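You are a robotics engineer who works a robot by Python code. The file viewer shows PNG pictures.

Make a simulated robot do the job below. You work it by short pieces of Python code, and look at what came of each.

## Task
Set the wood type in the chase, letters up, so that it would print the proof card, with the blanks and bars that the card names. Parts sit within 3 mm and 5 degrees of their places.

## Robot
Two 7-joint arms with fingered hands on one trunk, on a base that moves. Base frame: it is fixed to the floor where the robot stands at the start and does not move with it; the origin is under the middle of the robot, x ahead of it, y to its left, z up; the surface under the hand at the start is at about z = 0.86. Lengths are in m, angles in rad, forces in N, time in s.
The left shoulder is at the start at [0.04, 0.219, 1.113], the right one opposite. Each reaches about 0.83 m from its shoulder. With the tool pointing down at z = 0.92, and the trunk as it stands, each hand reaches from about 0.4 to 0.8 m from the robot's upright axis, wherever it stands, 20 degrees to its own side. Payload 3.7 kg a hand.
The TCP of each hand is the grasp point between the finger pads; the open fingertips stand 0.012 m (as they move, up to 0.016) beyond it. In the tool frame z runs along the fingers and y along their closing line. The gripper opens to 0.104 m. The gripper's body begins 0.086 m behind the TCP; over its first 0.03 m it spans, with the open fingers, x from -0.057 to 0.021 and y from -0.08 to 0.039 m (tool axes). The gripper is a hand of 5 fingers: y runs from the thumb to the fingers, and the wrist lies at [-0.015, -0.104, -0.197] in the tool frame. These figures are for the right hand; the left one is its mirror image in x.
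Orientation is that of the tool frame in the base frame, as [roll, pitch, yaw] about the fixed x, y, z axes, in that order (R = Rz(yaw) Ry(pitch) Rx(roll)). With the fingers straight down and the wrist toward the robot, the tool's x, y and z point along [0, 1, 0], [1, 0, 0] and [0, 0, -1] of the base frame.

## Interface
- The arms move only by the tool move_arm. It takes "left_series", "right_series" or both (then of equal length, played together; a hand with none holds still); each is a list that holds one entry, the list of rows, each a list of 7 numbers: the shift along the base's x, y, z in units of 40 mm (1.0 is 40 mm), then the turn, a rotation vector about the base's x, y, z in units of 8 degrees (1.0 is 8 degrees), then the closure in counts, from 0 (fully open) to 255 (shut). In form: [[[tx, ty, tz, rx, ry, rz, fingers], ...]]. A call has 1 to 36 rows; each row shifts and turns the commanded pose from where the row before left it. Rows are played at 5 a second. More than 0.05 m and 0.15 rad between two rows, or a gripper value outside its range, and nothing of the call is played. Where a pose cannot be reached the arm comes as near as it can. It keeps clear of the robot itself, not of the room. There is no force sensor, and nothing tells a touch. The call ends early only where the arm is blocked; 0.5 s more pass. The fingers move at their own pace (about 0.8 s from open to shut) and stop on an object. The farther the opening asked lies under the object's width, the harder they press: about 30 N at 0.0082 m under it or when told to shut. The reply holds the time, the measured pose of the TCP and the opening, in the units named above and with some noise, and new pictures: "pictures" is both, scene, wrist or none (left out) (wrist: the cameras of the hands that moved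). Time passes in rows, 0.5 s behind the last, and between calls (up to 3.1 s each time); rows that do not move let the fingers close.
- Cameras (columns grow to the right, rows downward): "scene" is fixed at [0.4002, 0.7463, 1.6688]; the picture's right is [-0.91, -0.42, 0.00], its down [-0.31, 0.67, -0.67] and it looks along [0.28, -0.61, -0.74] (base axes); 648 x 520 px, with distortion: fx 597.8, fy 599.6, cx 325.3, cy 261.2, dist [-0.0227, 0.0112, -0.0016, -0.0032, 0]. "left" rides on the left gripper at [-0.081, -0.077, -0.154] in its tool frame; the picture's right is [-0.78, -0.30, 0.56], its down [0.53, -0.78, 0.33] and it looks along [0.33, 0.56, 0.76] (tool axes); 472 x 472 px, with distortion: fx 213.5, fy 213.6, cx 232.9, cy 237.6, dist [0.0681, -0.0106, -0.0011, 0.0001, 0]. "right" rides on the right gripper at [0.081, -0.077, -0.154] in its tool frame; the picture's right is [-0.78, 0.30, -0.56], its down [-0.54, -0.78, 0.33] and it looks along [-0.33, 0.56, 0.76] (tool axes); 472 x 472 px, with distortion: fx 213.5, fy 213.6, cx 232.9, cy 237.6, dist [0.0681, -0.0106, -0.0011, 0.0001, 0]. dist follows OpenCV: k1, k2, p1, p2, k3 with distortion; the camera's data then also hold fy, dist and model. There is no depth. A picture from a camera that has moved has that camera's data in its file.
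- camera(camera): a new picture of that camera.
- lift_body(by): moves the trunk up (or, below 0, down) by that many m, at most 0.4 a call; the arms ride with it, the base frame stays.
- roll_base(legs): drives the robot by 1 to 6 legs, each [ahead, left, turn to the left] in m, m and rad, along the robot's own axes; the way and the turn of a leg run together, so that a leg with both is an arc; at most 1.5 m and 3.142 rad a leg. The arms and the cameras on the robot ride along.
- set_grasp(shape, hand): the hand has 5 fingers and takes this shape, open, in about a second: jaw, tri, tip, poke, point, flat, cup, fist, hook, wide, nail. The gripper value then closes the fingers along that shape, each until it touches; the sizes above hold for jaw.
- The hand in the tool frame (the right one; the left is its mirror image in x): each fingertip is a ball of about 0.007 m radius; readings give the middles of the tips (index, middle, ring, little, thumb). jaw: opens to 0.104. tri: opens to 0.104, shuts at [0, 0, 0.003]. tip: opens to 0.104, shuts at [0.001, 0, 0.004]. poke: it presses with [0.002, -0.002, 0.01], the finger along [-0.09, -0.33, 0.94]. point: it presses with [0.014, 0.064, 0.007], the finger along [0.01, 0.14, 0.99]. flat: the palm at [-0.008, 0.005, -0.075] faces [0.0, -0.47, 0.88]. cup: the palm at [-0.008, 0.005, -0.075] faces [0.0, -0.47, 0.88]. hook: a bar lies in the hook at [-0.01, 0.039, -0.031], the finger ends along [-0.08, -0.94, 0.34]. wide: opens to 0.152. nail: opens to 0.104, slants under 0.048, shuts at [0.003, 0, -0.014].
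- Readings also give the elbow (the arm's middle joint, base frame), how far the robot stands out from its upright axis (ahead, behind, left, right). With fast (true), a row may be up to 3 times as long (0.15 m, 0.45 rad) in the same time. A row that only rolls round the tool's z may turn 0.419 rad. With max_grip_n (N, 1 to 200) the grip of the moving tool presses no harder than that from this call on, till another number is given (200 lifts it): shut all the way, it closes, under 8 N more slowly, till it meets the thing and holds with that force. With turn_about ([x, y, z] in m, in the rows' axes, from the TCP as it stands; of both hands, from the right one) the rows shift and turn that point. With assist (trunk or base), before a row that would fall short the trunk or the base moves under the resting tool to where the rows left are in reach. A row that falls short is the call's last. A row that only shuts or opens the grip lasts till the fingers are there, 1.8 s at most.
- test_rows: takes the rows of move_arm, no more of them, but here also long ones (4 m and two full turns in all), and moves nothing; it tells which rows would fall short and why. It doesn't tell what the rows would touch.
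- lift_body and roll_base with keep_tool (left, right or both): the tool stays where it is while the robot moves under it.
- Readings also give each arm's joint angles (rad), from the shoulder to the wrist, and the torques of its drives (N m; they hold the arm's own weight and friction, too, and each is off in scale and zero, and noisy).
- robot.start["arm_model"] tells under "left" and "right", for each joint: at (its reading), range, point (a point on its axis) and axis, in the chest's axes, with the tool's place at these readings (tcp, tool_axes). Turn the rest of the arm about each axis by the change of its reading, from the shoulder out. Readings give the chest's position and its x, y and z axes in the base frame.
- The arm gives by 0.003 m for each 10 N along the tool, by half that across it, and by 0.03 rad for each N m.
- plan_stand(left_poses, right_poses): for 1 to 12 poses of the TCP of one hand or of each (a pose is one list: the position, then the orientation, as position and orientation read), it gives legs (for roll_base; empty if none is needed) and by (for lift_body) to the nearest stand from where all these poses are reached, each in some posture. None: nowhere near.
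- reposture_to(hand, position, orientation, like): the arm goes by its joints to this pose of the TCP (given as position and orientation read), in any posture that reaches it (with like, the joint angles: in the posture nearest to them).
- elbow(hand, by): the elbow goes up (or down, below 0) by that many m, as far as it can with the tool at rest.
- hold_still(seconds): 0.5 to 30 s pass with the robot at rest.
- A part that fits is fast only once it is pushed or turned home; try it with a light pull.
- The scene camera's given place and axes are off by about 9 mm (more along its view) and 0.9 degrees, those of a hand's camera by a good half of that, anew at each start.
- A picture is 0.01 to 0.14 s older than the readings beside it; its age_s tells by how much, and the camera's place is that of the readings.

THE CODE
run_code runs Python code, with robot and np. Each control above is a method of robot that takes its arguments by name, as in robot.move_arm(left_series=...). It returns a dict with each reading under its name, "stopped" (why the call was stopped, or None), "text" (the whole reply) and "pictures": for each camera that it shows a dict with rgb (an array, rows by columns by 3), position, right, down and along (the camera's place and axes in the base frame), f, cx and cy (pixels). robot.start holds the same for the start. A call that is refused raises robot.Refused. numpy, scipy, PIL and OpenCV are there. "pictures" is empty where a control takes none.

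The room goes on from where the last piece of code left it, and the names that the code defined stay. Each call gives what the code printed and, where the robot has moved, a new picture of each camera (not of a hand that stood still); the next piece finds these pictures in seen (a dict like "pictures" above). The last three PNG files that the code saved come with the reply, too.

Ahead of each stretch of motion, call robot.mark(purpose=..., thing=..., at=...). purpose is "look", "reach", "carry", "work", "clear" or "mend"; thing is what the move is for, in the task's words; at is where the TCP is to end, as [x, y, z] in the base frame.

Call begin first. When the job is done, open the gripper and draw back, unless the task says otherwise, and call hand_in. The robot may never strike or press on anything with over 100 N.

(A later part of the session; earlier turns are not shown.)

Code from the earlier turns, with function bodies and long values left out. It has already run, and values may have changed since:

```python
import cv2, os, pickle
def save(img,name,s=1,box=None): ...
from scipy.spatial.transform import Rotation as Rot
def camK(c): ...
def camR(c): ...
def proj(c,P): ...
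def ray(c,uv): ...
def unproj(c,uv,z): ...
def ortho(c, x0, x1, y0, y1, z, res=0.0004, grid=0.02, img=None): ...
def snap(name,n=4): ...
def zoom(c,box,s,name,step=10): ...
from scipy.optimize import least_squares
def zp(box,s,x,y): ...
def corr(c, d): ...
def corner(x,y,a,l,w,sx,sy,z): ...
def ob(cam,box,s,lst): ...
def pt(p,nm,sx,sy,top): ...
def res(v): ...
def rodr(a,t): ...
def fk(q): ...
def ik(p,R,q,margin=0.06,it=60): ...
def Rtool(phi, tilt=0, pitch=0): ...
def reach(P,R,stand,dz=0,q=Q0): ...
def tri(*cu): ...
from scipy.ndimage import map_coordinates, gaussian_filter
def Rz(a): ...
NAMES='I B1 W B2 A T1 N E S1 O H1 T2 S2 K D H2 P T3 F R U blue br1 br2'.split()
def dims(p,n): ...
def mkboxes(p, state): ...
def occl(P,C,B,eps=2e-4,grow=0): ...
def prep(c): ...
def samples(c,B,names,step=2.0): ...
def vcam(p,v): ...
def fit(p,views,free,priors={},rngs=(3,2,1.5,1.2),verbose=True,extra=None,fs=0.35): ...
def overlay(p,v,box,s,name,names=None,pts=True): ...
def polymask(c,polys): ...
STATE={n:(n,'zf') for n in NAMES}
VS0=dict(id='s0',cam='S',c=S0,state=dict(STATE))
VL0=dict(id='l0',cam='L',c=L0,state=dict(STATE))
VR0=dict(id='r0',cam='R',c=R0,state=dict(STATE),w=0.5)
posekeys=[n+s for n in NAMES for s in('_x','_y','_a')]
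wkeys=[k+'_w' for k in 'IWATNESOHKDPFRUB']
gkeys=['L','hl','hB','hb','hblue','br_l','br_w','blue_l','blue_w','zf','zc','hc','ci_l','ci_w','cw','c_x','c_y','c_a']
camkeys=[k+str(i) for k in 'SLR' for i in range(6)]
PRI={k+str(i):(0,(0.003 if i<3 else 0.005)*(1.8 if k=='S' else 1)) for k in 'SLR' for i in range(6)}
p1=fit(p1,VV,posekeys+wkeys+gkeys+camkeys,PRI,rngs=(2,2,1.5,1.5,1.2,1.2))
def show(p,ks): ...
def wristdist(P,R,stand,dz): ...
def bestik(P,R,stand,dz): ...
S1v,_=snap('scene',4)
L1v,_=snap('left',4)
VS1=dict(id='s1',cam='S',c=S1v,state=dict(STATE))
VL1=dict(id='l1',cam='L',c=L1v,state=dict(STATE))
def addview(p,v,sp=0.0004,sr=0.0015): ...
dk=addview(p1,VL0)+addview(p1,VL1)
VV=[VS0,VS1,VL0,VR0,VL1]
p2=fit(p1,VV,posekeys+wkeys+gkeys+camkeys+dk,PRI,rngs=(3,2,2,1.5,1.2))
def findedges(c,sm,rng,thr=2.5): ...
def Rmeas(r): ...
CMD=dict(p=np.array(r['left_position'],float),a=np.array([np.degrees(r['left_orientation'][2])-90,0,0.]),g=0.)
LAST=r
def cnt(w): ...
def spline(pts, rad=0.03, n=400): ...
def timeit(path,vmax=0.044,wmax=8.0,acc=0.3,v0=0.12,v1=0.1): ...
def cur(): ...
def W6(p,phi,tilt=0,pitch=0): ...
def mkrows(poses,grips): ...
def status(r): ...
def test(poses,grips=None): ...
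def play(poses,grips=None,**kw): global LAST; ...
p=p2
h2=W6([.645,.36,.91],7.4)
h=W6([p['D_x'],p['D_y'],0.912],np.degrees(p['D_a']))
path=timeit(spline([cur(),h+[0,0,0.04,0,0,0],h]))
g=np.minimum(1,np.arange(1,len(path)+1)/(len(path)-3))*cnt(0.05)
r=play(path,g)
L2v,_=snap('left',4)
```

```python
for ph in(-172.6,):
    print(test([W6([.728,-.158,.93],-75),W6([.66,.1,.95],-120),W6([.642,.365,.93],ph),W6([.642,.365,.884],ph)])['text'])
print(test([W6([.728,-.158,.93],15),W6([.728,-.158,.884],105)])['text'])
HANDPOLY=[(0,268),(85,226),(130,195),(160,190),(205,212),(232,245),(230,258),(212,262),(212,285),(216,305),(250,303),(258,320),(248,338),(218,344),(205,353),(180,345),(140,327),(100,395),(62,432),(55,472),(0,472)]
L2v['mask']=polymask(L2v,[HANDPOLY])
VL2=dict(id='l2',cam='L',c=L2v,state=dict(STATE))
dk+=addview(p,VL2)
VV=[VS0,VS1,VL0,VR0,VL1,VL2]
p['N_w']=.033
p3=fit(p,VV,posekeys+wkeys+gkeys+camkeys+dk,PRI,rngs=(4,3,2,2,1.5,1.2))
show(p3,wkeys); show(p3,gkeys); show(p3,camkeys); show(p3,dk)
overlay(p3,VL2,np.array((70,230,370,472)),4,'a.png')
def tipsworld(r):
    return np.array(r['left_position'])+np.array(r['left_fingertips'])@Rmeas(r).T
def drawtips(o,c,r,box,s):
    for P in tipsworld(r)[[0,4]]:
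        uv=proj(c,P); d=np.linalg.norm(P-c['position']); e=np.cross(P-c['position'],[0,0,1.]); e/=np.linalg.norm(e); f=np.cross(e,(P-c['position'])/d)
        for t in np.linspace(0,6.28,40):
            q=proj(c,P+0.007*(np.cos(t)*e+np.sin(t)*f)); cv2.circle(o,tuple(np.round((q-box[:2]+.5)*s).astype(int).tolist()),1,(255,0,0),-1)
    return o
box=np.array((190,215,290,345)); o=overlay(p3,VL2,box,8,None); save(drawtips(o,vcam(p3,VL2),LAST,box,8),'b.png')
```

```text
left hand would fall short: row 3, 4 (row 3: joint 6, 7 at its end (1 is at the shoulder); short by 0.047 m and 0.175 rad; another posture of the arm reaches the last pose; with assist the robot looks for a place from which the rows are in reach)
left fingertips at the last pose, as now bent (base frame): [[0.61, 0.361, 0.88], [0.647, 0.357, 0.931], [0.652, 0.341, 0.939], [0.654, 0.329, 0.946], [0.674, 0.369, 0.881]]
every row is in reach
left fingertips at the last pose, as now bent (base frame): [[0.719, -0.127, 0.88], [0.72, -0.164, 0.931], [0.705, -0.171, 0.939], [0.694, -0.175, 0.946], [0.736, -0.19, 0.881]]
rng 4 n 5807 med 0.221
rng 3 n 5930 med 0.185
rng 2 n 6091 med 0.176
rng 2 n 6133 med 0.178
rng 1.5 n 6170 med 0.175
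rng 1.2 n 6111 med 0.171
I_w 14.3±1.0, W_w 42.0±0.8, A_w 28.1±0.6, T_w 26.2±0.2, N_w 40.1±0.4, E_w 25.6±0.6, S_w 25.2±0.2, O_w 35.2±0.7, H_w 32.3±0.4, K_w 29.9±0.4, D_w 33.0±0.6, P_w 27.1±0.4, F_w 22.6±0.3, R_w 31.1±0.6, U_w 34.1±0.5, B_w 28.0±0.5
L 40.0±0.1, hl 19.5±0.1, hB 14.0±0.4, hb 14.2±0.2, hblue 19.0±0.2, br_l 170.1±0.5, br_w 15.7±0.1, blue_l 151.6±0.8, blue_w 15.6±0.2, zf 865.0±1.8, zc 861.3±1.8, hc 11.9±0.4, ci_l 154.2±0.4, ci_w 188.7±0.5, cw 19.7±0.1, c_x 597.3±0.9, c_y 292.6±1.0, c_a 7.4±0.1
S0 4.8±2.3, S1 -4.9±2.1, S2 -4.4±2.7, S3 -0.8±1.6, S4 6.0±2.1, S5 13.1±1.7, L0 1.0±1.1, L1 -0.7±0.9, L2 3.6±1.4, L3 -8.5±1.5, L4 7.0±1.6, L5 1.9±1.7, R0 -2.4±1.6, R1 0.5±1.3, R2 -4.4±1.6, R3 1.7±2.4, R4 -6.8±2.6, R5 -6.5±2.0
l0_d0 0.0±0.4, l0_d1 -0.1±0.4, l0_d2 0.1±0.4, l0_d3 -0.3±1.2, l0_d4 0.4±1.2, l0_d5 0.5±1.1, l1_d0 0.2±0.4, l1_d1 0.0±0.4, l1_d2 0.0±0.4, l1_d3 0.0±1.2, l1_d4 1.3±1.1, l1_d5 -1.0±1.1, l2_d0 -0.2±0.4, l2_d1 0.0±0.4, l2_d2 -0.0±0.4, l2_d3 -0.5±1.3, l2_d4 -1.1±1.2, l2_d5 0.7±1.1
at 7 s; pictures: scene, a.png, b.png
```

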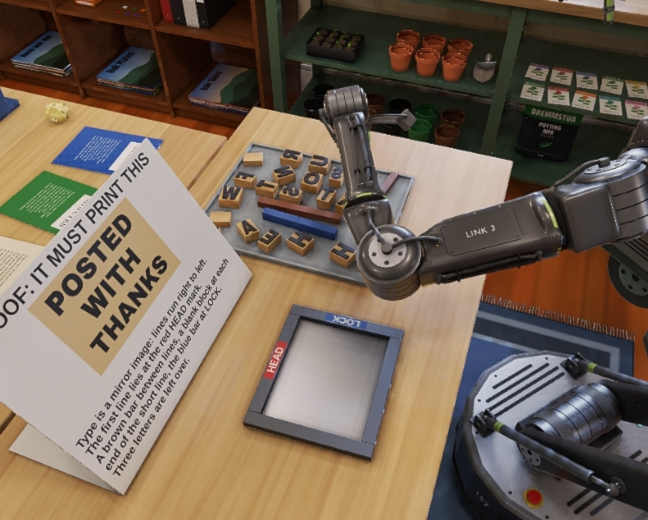

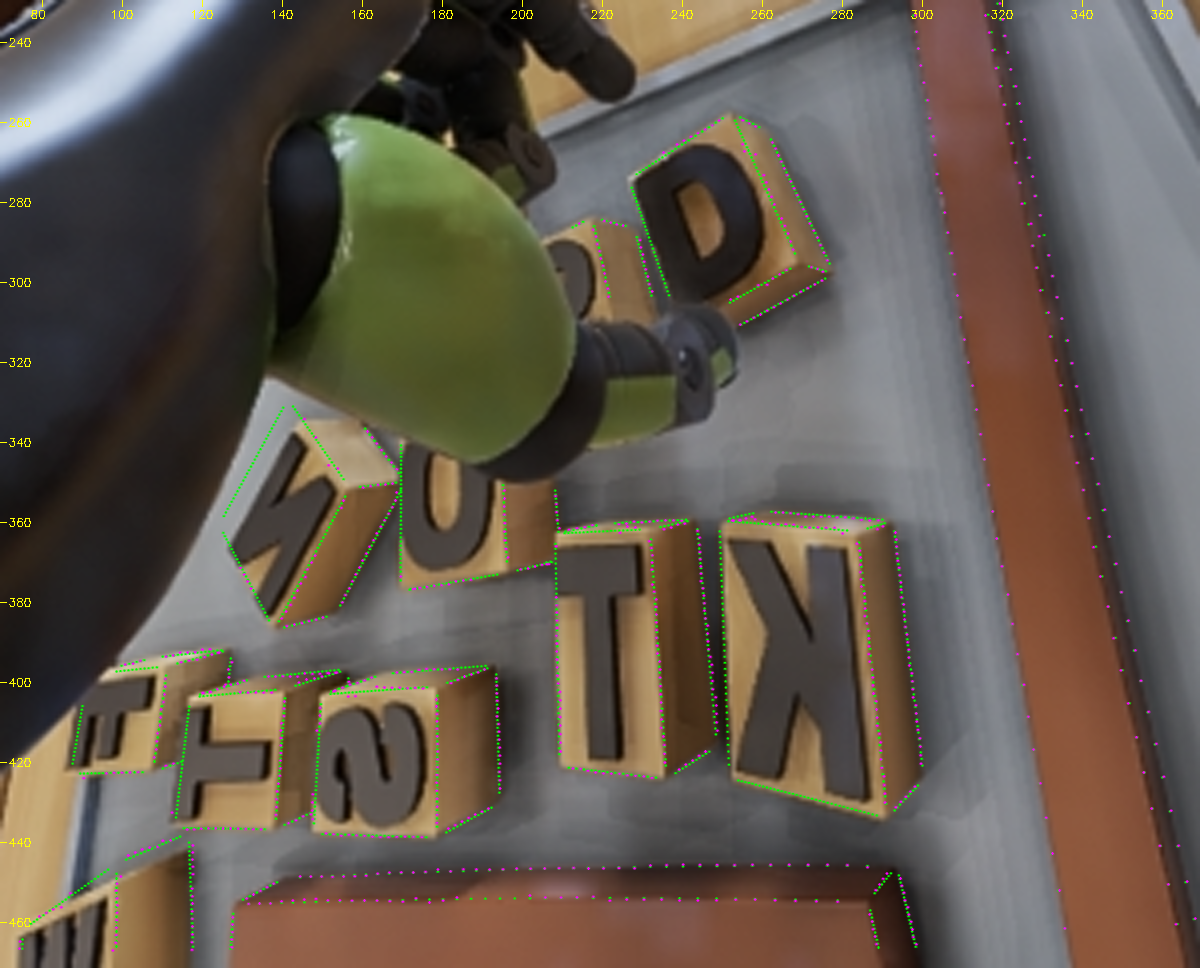

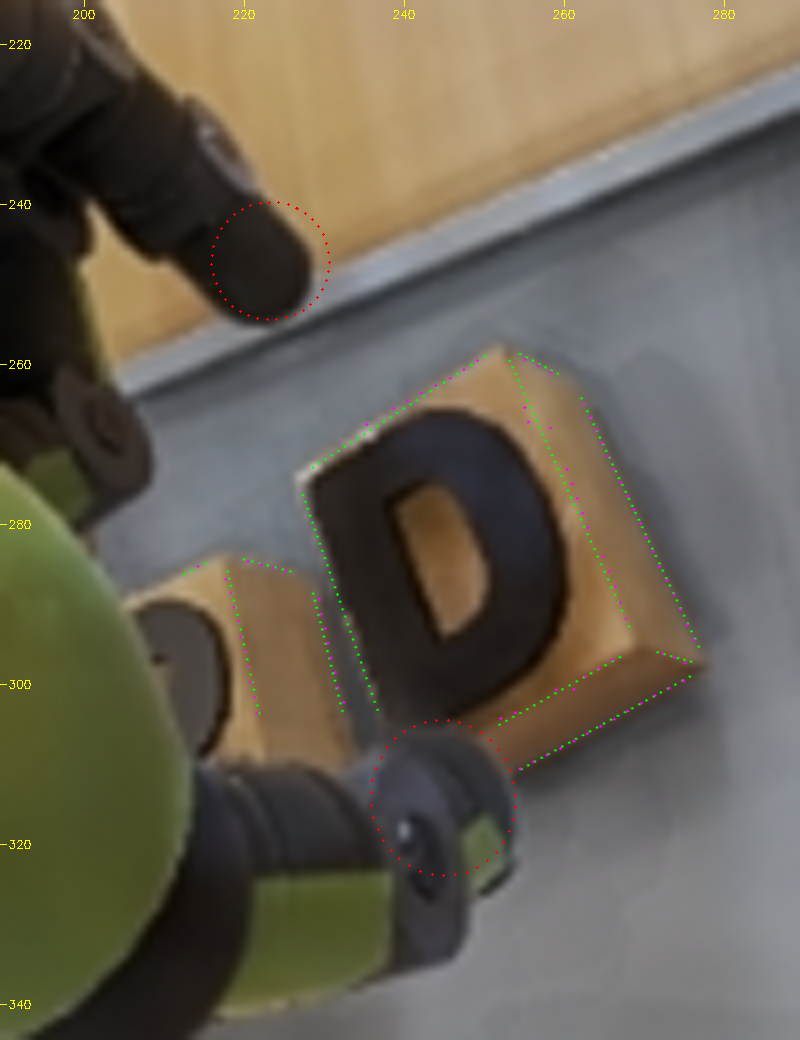

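```python
p=p3; p['N_w']=.033
robot.mark(purpose="mend",thing="wood type letter D (turn the hand to the letter's top)",at=[p['D_x'],p['D_y'],0.912])
aD=np.degrees(p['D_a'])+180
path=timeit(spline([cur(),W6(CMD['p'],aD)]),wmax=18,acc=0.3)
print(len(path),test(path)['text'][:100])
r=play(path)
def lview(idn,n=3,poly=None):
    c,_=snap('left',n); c['mask']=polymask(c,[poly or HANDPOLY]); v=dict(id=idn,cam='L',c=c,state=dict(STATE),r=LAST); addview(p,v); return v
VL3=lview('l3'); dk+=addview(p,VL3)
VV.append(VL3)
p4=fit(p,VV,posekeys+wkeys+gkeys+camkeys+dk,PRI,rngs=(4,3,2,1.5,1.2))
show(p4,wkeys); show(p4,gkeys); show(p4,camkeys); show(p4,dk); show(p4,['D_x','D_y','D_a'])
box=np.array((150,120,400,400)); o=overlay(p4,VL3,box,4,None); save(drawtips(o,vcam(p4,VL3),LAST,box,4),'b.png')
```

```text
13 every row is in reach
left fingertips at the last pose, as now bent (base frame): [[0.719, -0.127, 0
t 10.4 stop None pos [0.7297, -0.1583, 0.9123] err mm [ 1.4 -0.6  0.3] deg [ 0.11  0.15 -0.18] w 0.049 tips [-0.0004, 0.0315, 0.004] [0.0001, -0.0332, 0.0027] q [1.756, 0.565, -1.977, 1.121, 1.733, -2.004, 2.951] elb [0.595, -0.0131, 1.16] chest z 1.1205
rng 4 n 7590 med 0.211
rng 3 n 7740 med 0.196
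rng 2 n 7955 med 0.19
rng 1.5 n 8057 med 0.185
rng 1.2 n 7977 med 0.184
I_w 15.3±0.7, W_w 39.6±0.7, A_w 27.9±0.4, T_w 26.1±0.1, N_w 40.0±0.2, E_w 24.7±0.3, S_w 25.1±0.1, O_w 35.2±0.2, H_w 32.1±0.4, K_w 29.2±0.2, D_w 33.0±0.2, P_w 26.9±0.3, F_w 22.6±0.3, R_w 31.1±0.2, U_w 34.3±0.2, B_w 27.7±0.3
L 40.0±0.1, hl 19.5±0.1, hB 13.8±0.2, hb 13.9±0.1, hblue 18.7±0.2, br_l 170.0±0.3, br_w 15.8±0.1, blue_l 151.5±0.4, blue_w 15.7±0.2, zf 865.1±1.7, zc 861.8±1.7, hc 12.2±0.2, ci_l 153.9±0.3, ci_w 188.2±0.4, cw 19.7±0.1, c_x 597.1±0.6, c_y 291.5±0.6, c_a 7.4±0.1
S0 5.3±1.9, S1 -6.9±1.9, S2 -2.1±2.1, S3 -2.1±1.4, S4 6.2±1.6, S5 13.9±1.4, L0 2.0±1.0, L1 -1.0±0.6, L2 3.8±1.3, L3 -8.3±1.2, L4 7.2±1.0, L5 3.8±1.3, R0 -2.0±1.5, R1 0.9±1.2, R2 -4.5±1.6, R3 0.5±2.2, R4 -7.5±2.4, R5 -5.1±1.9
l0_d0 -0.0±0.4, l0_d1 -0.1±0.4, l0_d2 -0.0±0.4, l0_d3 0.2±1.0, l0_d4 -0.1±1.1, l0_d5 -0.2±0.9, l1_d0 0.2±0.4, l1_d1 0.2±0.4, l1_d2 0.0±0.4, l1_d3 -0.4±1.0, l1_d4 1.6±1.0, l1_d5 -1.0±1.0, l2_d0 -0.3±0.3, l2_d1 -0.1±0.3, l2_d2 0.0±0.3, l2_d3 -0.1±1.2, l2_d4 -1.5±1.1, l2_d5 1.5±1.0, l3_d0 0.1±0.4, l3_d1 -0.0±0.4, l3_d2 0.1±0.3, l3_d3 -0.4±1.1, l3_d4 0.7±1.1, l3_d5 0.1±0.9
D_x 727.4±0.3, D_y -155.6±0.3, D_a -73.4±0.4
at 10 s; pictures: scene, left, b.png
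```

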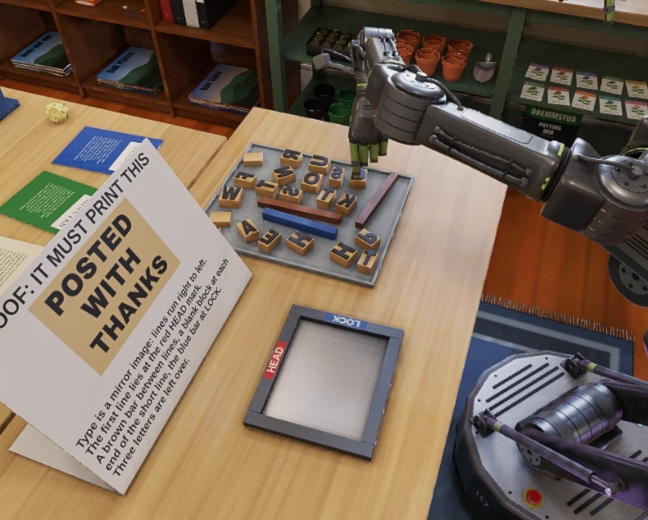

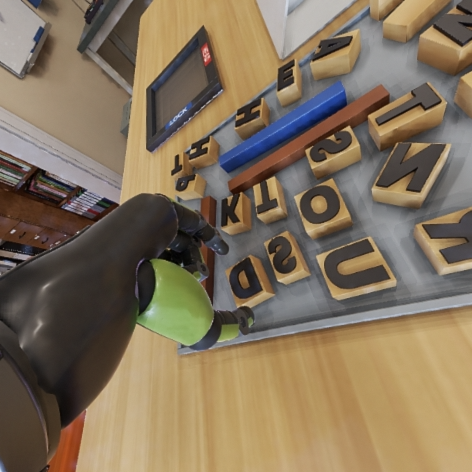

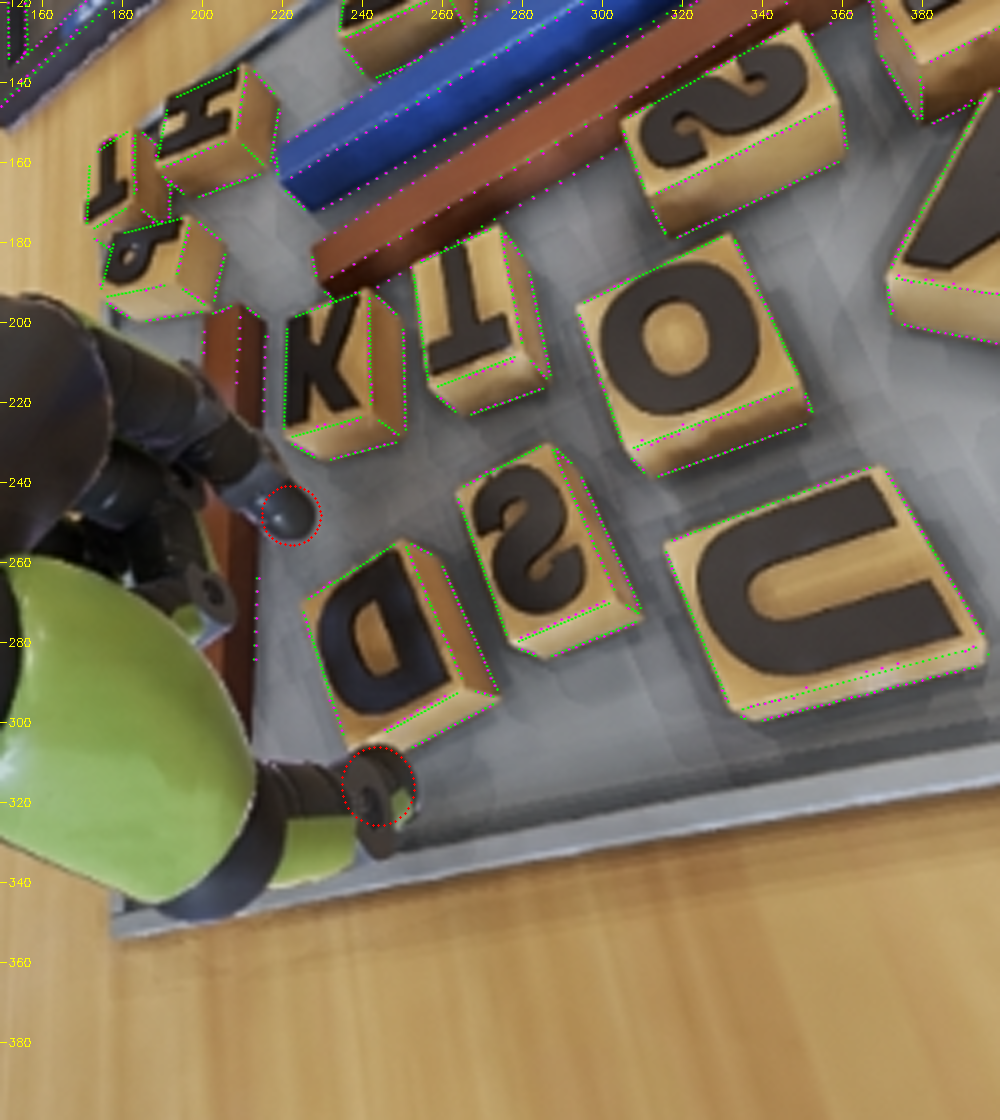

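```python
p=p4; p['D_a']+=np.pi
def face(p,v,n,z=None,res=0.00015,half=0.028,key=None):
    c=vcam(p,v); k=key or n; t=np.arange(-half,half,res)+res/2; XX,YY=np.meshgrid(-t,-t,indexing='ij')
    z=z or p['zf']+p['hl']+.001
    P=np.stack([XX,YY,0*XX],-1)@Rz(p[k+'_a']).T+[p[k+'_x'],p[k+'_y'],z]
    uv=proj(c,P).astype(np.float32); o=cv2.remap(c['rgb'],uv[...,0],uv[...,1],cv2.INTER_CUBIC).copy()
    cv2.drawMarker(o,(len(t)//2,len(t)//2),(0,255,255),cv2.MARKER_CROSS,9,1); cv2.putText(o,n+' '+v['id'],(3,14),0,.5,(255,255,0),1); return o
save(np.vstack([np.hstack([face(p,v,n) for n in('N','S1','S2','O')]) for v in(VL3,VL2,VL0)]),'a.png')
```

```text
at 10 s; pictures: a.png
```

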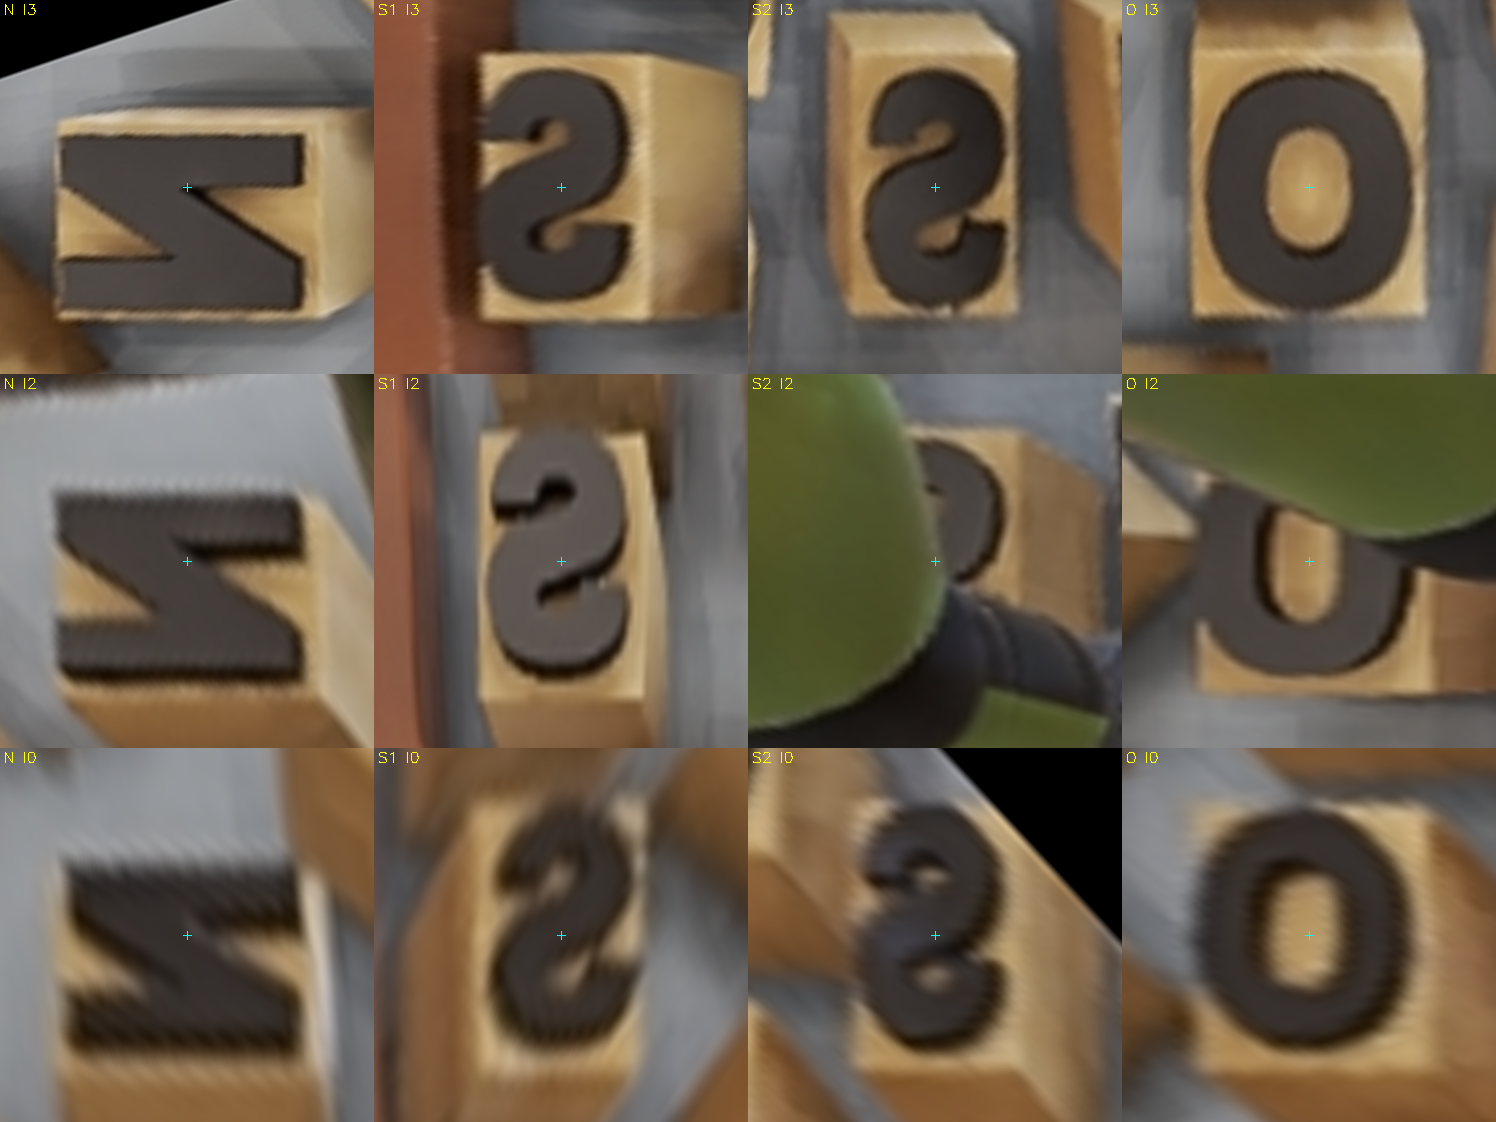

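```python
p['N_a']+=np.pi/2; p['N_w']=.031; p['N_x']-=.003; p['N_y']+=.003
p=fit(p,VV,['N_x','N_y','N_a','N_w','W_x','W_y','W_a','W_w'],rngs=(5,4,3,2,1.5,1.2),verbose=False); show(p,['N_x','N_y','N_a','N_w','W_w'])
TIPI=np.array([-0.0003,0.027,0.004]); TIPT=np.array([0.0001,-0.0285,0.0028])
def err(): return np.array(LAST['left_position'])-CMD['p']
def grasp_pose(n,phi=None,tilt=0,pitch=3,depth=0.0042,key=None,fl='zf',lat=0):
    k=key or n; phi=np.degrees(p[k+'_a']) if phi is None else phi
    R=Rtool(phi,tilt,pitch); mid=(TIPI+TIPT)/2; mid[1]=0
    top=p[fl]+dims(p,n)[2]
    return W6(np.array([p[k+'_x'],p[k+'_y'],top-depth])-R@mid+Rz(np.radians(phi))@[0,lat,0],phi,tilt,pitch)
for pt_ in(3,1.5,0):
    G=grasp_pose('D',pitch=pt_); print(pt_,G.round(4),test([G])['text'][:200])
```

```text
N_x 871.7±0.1, N_y -101.0±0.1, N_a 50.7±0.3, N_w 29.8±0.2, W_w 39.6±0.7
3 [  0.7274  -0.1558   0.8838 106.6013   0.       3.    ] every row is in reach
left fingertips at the last pose, as now bent (base frame): [[0.718, -0.125, 0.881], [0.72, -0.165, 0.93], [0.706, -0.172, 0.938], [0.695, -0.177, 0.945], [0.736, -0.187, 0.879]]
1.5 [  0.7273  -0.1557   0.8838 106.6013   0.       1.5   ] every row is in reach
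left fingertips at the last pose, as now bent (base frame): [[0.718, -0.125, 0.881], [0.72, -0.163, 0.931], [0.706, -0.171, 0.939], [0.694, -0.175, 0.946], [0.736, -0.187, 0.88]]
0 [  0.7273  -0.1556   0.8838 106.6013   0.       0.    ] every row is in reach
left fingertips at the last pose, as now bent (base frame): [[0.718, -0.125, 0.88], [0.72, -0.162, 0.931], [0.705, -0.169, 0.939], [0.694, -0.174, 0.946], [0.736, -0.187, 0.881]]
at 10 s; pictures: scene
```

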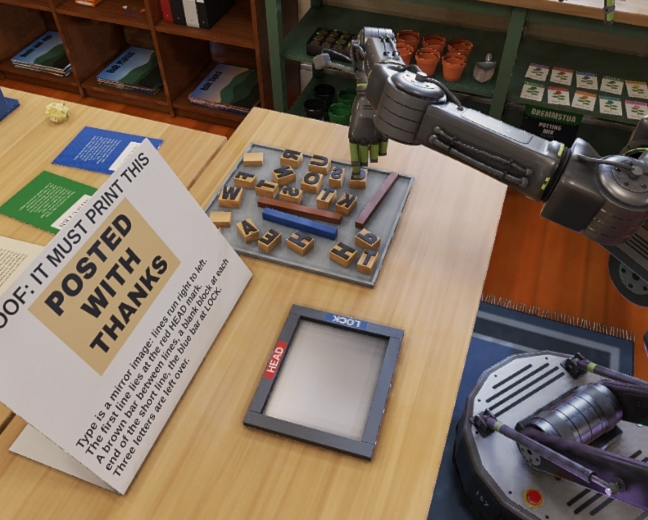

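```python
def line(a,b,n,ease=True):
    t=np.arange(1,n+1)/n
    if ease: t=np.sin(t*np.pi/2)**1.3 if n>1 else t
    return np.array([a+(b-a)*k for k in t])
G=grasp_pose('D',pitch=2.5,depth=0.0045)
robot.mark(purpose="reach",thing="wood type letter D",at=G[:3].tolist())
Gc=G.copy(); Gc[:3]-=0.6*err()
r=play(line(cur(),Gc,4),max_grip_n=8)
print('to target',((np.array(r['left_position'])-G[:3])*1000).round(1))
V=lview('l4'); box=np.array((170,200,320,350)); o=overlay(p,V,box,6,None); save(drawtips(o,vcam(p,V),LAST,box,6),'a.png')
```

```text
t 12.3 stop None pos [0.7247, -0.1551, 0.8828] err mm [-1.8  0.3 -0.5] deg [-0.07  0.04  0.11] w 0.049 tips [-0.0004, 0.0315, 0.004] [0.0001, -0.0332, 0.0027] q [1.77, 0.506, -2.149, 1.089, 1.827, -1.916, 2.936] elb [0.5909, -0.0292, 1.1593] chest z 1.1192
to target [-2.7  0.7 -0.7]
at 12 s; pictures: scene, left, a.png
```

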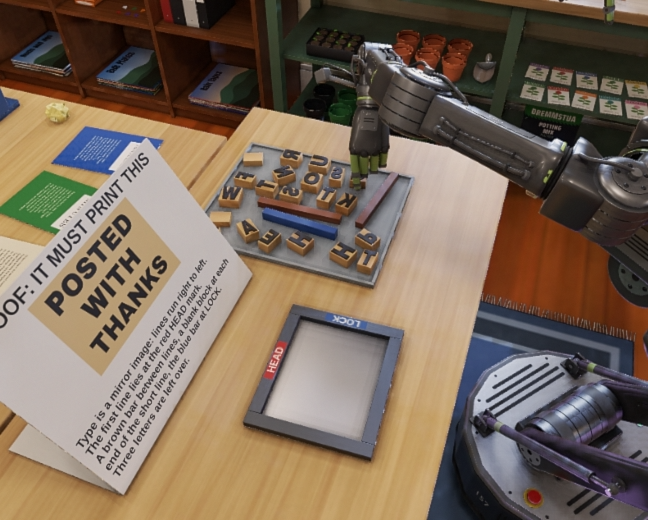

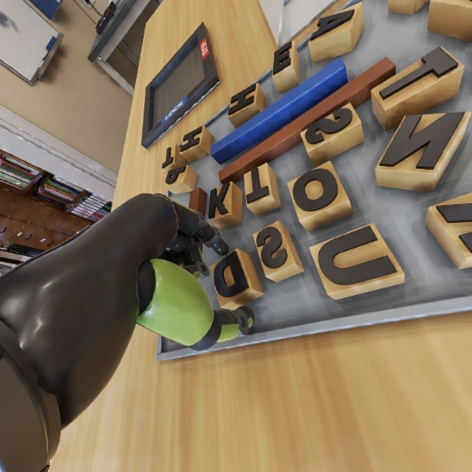

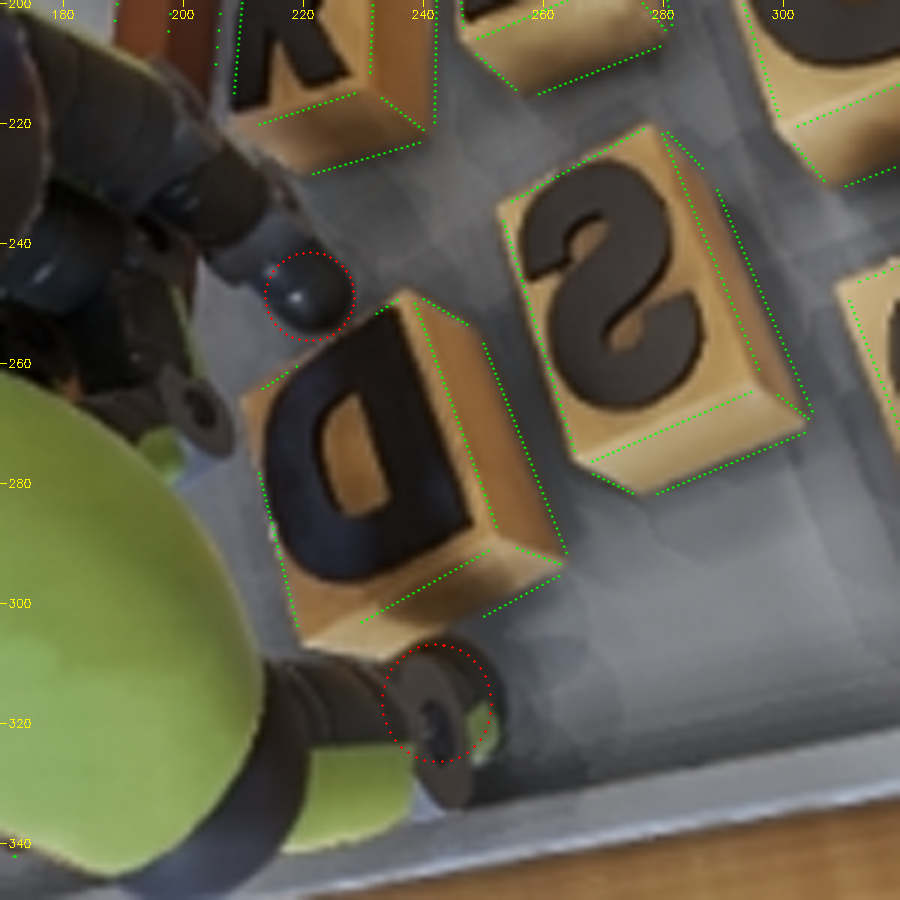

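```python
MOUNT=np.array([-0.081,-0.077,-0.154])
print(V['c']['position'],V['c']['sd'],r['pictures'].keys(),seen['left']['position'],seen['left']['age_s'])
print(np.array(r['left_position'])+Rmeas(r)@MOUNT)
r=robot.hold_still(seconds=0.5); LAST=r; status(r)
c,_=snap('left',2); print(c['position'],np.array(r['left_position'])+Rmeas(r)@MOUNT)
```

```text
[ 0.8269 -0.2117  1.0318] [1.11022302e-16 0.00000000e+00 0.00000000e+00] dict_keys([]) [ 0.8269 -0.2117  1.0318] 0.029
[ 0.82642576 -0.21173422  1.03330061]
t 12.8 stop None pos [0.7243, -0.1551, 0.8831] err mm [-2.2  0.3 -0.2] deg [-0.07  0.04  0.11] w 0.049 tips [-0.0004, 0.0315, 0.004] [0.0001, -0.0332, 0.0027] q [1.772, 0.508, -2.149, 1.093, 1.829, -1.916, 2.939] elb [0.5909, -0.0292, 1.1593] chest z 1.1192
[ 0.8265 -0.2117  1.0321] [ 0.82602576 -0.21173422  1.03360061]
at 13 s; pictures: scene
```

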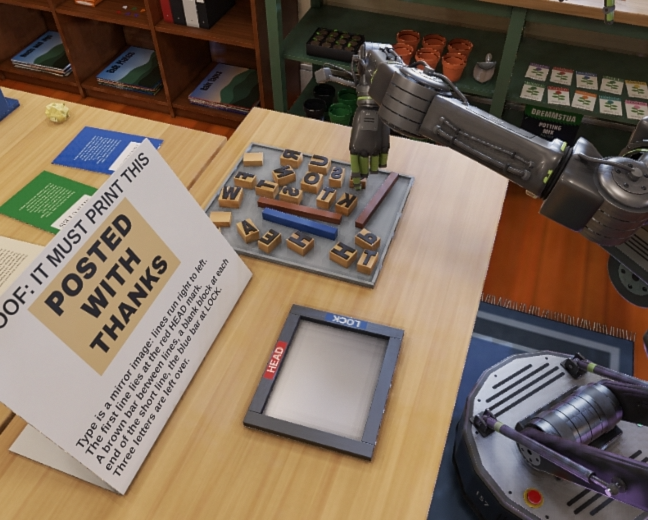

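```python
r=play([cur()],255,max_grip_n=8)
V=lview('l5')
def fitview(V,keys=[],rngs=(3,2,1.5,1.2),sp=0.0015,sr=0.003,pri={}):
    global p
    ks=addview(p,V,sp,sr)
    p=fit(p,[V],ks+keys,{**PRI,**pri},rngs=rngs,verbose=False)
    c0=corr(V['c'],[p['L%d'%i] for i in range(6)]); c1=vcam(p,V)
    # where the TCP truly is, by the picture
    t=(np.array(V['r']['left_position'])-c0['position'])@camR(c0).T
    V['tcp']=c1['position']+t@camR(c1); V['R']=camR(c1).T@camR(c0)@Rmeas(V['r'])
    print('tcp by picture - reading mm',((V['tcp']-V['r']['left_position'])*1000).round(2),'rot',np.degrees(Rot.from_matrix(camR(c1).T@camR(c0)).as_rotvec()).round(2),'n',len(V['e']['q']))
def setfree(V,n,k,init=None):
    V['state'][n]=(k,'free')
    if init is None: init=[p[n+'_x'],p[n+'_y'],p['zf']+dims(p,n)[2]/2,p[n+'_a'],0,0]
    ks=[k+s for s in('_x','_y','_z','_a','_p','_r')]
    for a,b in zip(ks,init): p[a]=float(b)
    return ks
ks=setfree(V,'D','Dh'); fitview(V,ks); show(p,ks)
Bx=mkboxes(p,V['state'])['D']; print('in tool',((Bx[0]-V['tcp'])@V['R']*1000).round(1))
box=np.array((170,200,320,350)); o=overlay(p,V,box,6,None); save(drawtips(o,vcam(p,V),dict(LAST,left_position=V['tcp']),box,6),'a.png')
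```

```text
t 14.3 stop None pos [0.7243, -0.1551, 0.8831] err mm [-2.2  0.3 -0.2] deg [-0.07  0.04  0.11] w 0.0373 tips [-0.0003, 0.0251, 0.0035] [-0.0003, -0.0247, 0.0029] q [1.772, 0.508, -2.149, 1.093, 1.829, -1.916, 2.939] elb [0.5909, -0.0292, 1.1593] chest z 1.1192
tcp by picture - reading mm [ 1.37 -1.17  1.12] rot [-0.12 -0.02 -0.04] n 1817
Dh_x 727.9±0.8, Dh_y -155.2±0.4, Dh_z 876.2±1.4, Dh_a 102.1±0.8, Dh_p -7.9±1.2, Dh_r 2.2±0.7
in tool [-2.4  0.1  8. ]
at 14 s; pictures: scene, left, a.png
```

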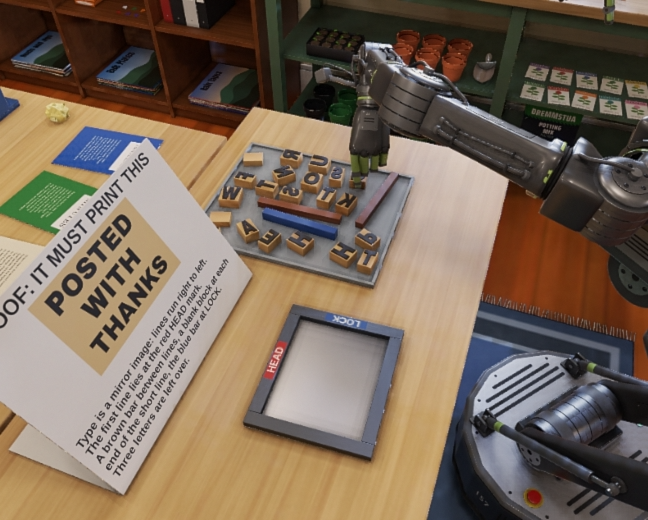

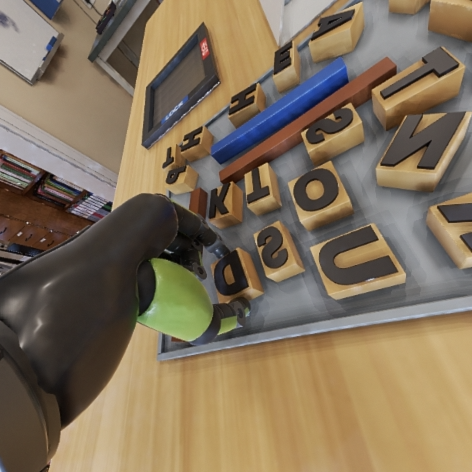

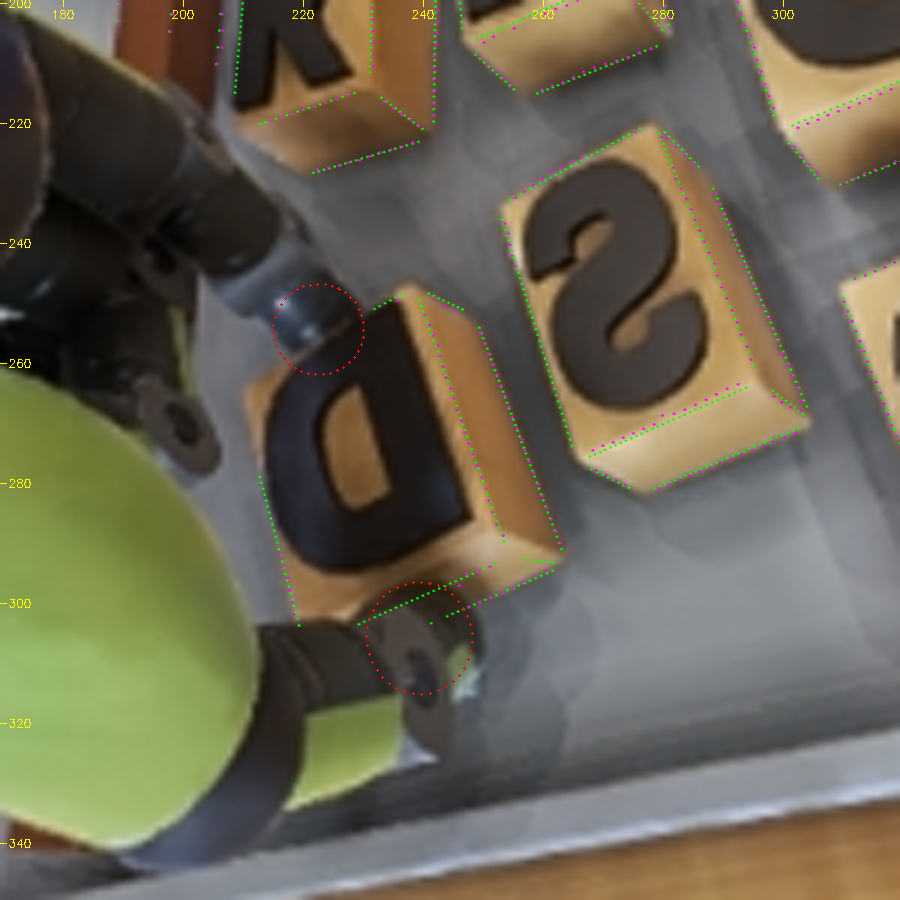

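```python
_samples0=samples
def samples(c,B,names,step=2.0):
    sm=_samples0(c,B,names,step)
    if sm is None: return None
    inner=np.zeros(len(sm['nm']),bool)
    for n in np.unique(sm['nm']):
        m=sm['nm']==n; cc,R,h=B[n]; cl=(c['position']-cc)@R; S=sm['S'][m]
        front=(np.abs(np.abs(S)-1)<1e-9)&(S*cl>h); inner[m]=front.sum(1)==2
    sm['inner']=inner; return sm
_find0=findedges
def findedges(c,sm,rng,thr=2.5):
    e=_find0(c,sm,rng,thr)
    wood=np.array([n[0] not in'wb' for n in e['nm']],bool)
    keep=~(e['inner']&wood&~((e['ax']==0)&(np.arange(len(wood))%2==0)))
    return {k:v[keep] for k,v in e.items()}
VL5=V; VL5['state']['D']=('Dh','free'); VL5['use']=[n for n in NAMES if n!='D']+['wH','wF','wL','wR']
for v in (VL0,VL1,VL2,VL3,VL5): addview(p,v,0.0007,0.002)
dk=[v['id']+'_d%d'%i for v in (VL0,VL1,VL2,VL3,VL5) for i in range(6)]
VV=[VS0,VS1,VL0,VR0,VL1,VL2,VL3,VL5]
p=fit(p,VV,posekeys+wkeys+gkeys+camkeys+dk,PRI,rngs=(2,1.5,1.2,1.2))
show(p,wkeys); show(p,gkeys); show(p,camkeys); show(p,dk); show(p,['D_x','D_y','D_a'])
print('row1',sum(p[k+'_w'] for k in 'POSTED'),'row2',sum(p[k+'_w'] for k in 'BWITHB'),'row3',sum(p[k+'_w'] for k in 'THANKS'))
```

```text
rng 2 n 8366 med 0.167
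rng 1.5 n 8280 med 0.162
rng 1.2 n 8181 med 0.158
rng 1.2 n 8186 med 0.156
I_w 15.1±0.7, W_w 39.4±0.7, A_w 27.6±0.3, T_w 25.8±0.1, N_w 29.9±0.1, E_w 24.1±0.3, S_w 24.9±0.1, O_w 35.0±0.2, H_w 31.7±0.3, K_w 29.1±0.2, D_w 32.8±0.3, P_w 26.7±0.3, F_w 23.0±0.4, R_w 30.9±0.2, U_w 34.1±0.2, B_w 27.3±0.3
L 39.8±0.1, hl 19.9±0.1, hB 14.2±0.3, hb 13.9±0.1, hblue 18.6±0.1, br_l 169.9±0.4, br_w 15.8±0.1, blue_l 151.2±0.4, blue_w 15.9±0.2, zf 865.4±1.7, zc 862.0±1.7, hc 12.3±0.2, ci_l 153.8±0.4, ci_w 188.0±0.4, cw 19.6±0.1, c_x 596.7±0.8, c_y 291.5±0.8, c_a 7.4±0.1
S0 5.4±2.2, S1 -5.7±1.9, S2 -0.7±2.3, S3 -1.0±1.5, S4 6.5±1.9, S5 13.9±1.7, L0 1.6±1.0, L1 -1.0±0.7, L2 3.4±1.3, L3 -8.4±1.4, L4 8.2±1.2, L5 3.5±1.6, R0 -1.7±1.6, R1 0.8±1.3, R2 -4.7±1.6, R3 0.2±2.4, R4 -8.3±2.5, R5 -5.2±2.1
l0_d0 -0.1±0.6, l0_d1 0.1±0.6, l0_d2 0.2±0.6, l0_d3 0.1±1.2, l0_d4 0.1±1.3, l0_d5 0.2±1.1, l1_d0 0.3±0.6, l1_d1 0.3±0.6, l1_d2 0.3±0.6, l1_d3 -0.5±1.4, l1_d4 1.3±1.3, l1_d5 -1.6±1.2, l2_d0 -0.2±0.5, l2_d1 -0.4±0.5, l2_d2 -0.0±0.5, l2_d3 -0.3±1.5, l2_d4 -0.9±1.4, l2_d5 0.9±1.2, l3_d0 -0.1±0.5, l3_d1 -0.0±0.5, l3_d2 0.9±0.4, l3_d3 0.2±1.2, l3_d4 0.2±1.1, l3_d5 -0.0±1.0, l5_d0 0.2±0.5, l5_d1 -0.1±0.5, l5_d2 -1.2±0.4, l5_d3 -0.8±1.1, l5_d4 0.6±1.1, l5_d5 1.1±1.0
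D_x 727.1±0.4, D_y -155.5±0.4, D_a 106.5±0.5
row1 0.16928885349690212 row2 0.16648377768686468 row3 0.16904009144329302
at 14 s; pictures: none, as the robot has not moved
```

```python
def fitview(V,keys=[],rngs=(3,2,1.5,1.2),sp=0.0015,sr=0.002,pri={},quiet=False):
    global p
    ks=addview(p,V,sp,sr)
    p=fit(p,[V],ks+keys,{**PRI,**pri},rngs=rngs,verbose=False)
    c0=corr(V['c'],[p['L%d'%i] for i in range(6)]); c1=vcam(p,V)
    t=(np.array(V['r']['left_position'])-c0['position'])@camR(c0).T
    V['tcp']=c1['position']+t@camR(c1); V['R']=camR(c1).T@camR(c0)@Rmeas(V['r'])
    if not quiet: print('tcp by picture - reading mm',((V['tcp']-V['r']['left_position'])*1000).round(2),'rot',np.degrees(Rot.from_matrix(camR(c1).T@camR(c0)).as_rotvec()).round(2),'n',len(V['e']['q']))
HELD={}
def sethold(V,n):
    c,R,h=mkboxes(p,V['state'])[n]; HELD.update(n=n,t=(c-V['tcp'])@V['R'],R=V['R'].T@R); print('held',n,(HELD['t']*1000).round(1))
def ch2w(u,v,z): return np.array([p['c_x'],p['c_y'],p['zc']+z])+Rz(p['c_a'])@[u,v,0]
def w2ch(P): return (np.array(P)-[p['c_x'],p['c_y'],p['zc']])@Rz(p['c_a'])
def place_pose(u,v,zb,yaw=0,tilt=None,pitch=None):
    # tool pose that has the held part level, with its foot zb over the chase floor
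    R=Rz(p['c_a']+np.radians(yaw))@HELD['R'].T
    e=Rot.from_matrix(R).as_matrix()
    s=least_squares(lambda a:Rot.from_matrix(Rtool(*a)@R.T).as_rotvec(),[np.degrees(np.arctan2(R[1,1],R[0,1])),0,0]).x
    P=ch2w(u,v,zb+dims(p,HELD['n'])[2]/2)-R@HELD['t']
    return np.r_[P,s]
V=VL5; V['use']=None; V['state']['D']=('Dh','zf'); p['Dh_x'],p['Dh_y'],p['Dh_a']=p['D_x'],p['D_y'],p['D_a']
fitview(V,['Dh_x','Dh_y','Dh_a']); show(p,['Dh_x','Dh_y','Dh_a']); sethold(V,'D')
HL=p['ci_l']/2; HW=p['ci_w']/2
uD=HL-.02-.0006; vD=HW-p['D_w']/2-.0007
T=place_pose(uD-.005,vD-.005,.008); print(T.round(4))
def carry_path(T,zt=0.93,up=0.02):
    a=cur(); b=a.copy(); b[2]=zt; d=T.copy(); d[2]=zt
    return timeit(spline([a,b,d,T],rad=[zt-a[2]-up,zt-T[2]-up]))
path=carry_path(T,0.94,0.024); print(len(path),test(path)['text'][:200])
```

```text
tcp by picture - reading mm [ 0.8  -0.64  0.73] rot [-0.08  0.   -0.03] n 1497
Dh_x 726.8±0.2, Dh_y -154.4±0.2, Dh_a 105.5±0.7
held D [-2.   0.4  8.5]
[0.6372 0.3713 0.8884 8.5279 0.0851 2.3605]
17 every row is in reach
left fingertips at the last pose, as now bent (base frame): [[0.662, 0.375, 0.885], [0.63, 0.379, 0.941], [0.624, 0.395, 0.949], [0.621, 0.405, 0.954], [0.612, 0.368, 0.884]]
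at 14 s; pictures: scene
```

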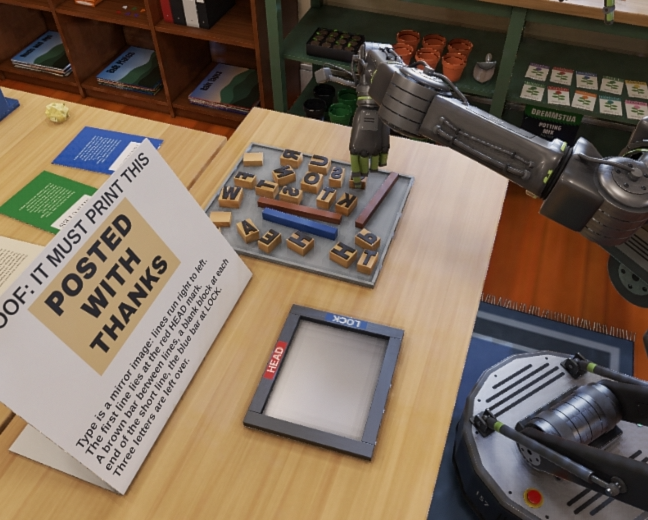

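```python
robot.mark(purpose="carry",thing="wood type letter D",at=place_pose(uD,vD,.003)[:3].tolist())
r=play(path,255)
HANDPOLY2=[(0,268),(85,226),(130,195),(160,190),(205,212),(232,245),(230,256),(215,262),(210,262),(210,285),(214,300),(240,294),(252,302),(252,318),(243,331),(218,340),(205,353),(180,345),(140,327),(100,395),(62,432),(55,472),(0,472)]
NV=[5]
def newview(poly=HANDPOLY2,n=3):
    NV[0]+=1; return lview('l%d'%NV[0],n,poly)
def heldinit(V):
    R=Rmeas(V['r']); c=np.array(V['r']['left_position'])+R@HELD['t']; a,pp,rr=Rot.from_matrix(R@HELD['R']).as_euler('ZYX')
    return [*c,a,pp,rr]
del STATE['D']
V=newview(); ks=setfree(V,'D','Dh',heldinit(V))
box=np.array((150,130,400,380)); o=overlay(p,V,box,4,None); save(drawtips(o,vcam(p,V),LAST,box,4),'a.png')
```

```text
t 18.8 stop None pos [0.6377, 0.3711, 0.8899] err mm [ 0.5 -0.2  1.5] deg [-0.05  0.14 -0.32] w 0.037 tips [-0.0003, 0.0251, 0.0035] [-0.0003, -0.0247, 0.0029] q [2.115, 2.435, -1.667, 1.726, 1.189, -1.203, 0.005] elb [0.2505, 0.3091, 0.9913] chest z 1.1195
at 19 s; pictures: scene, left, a.png
```

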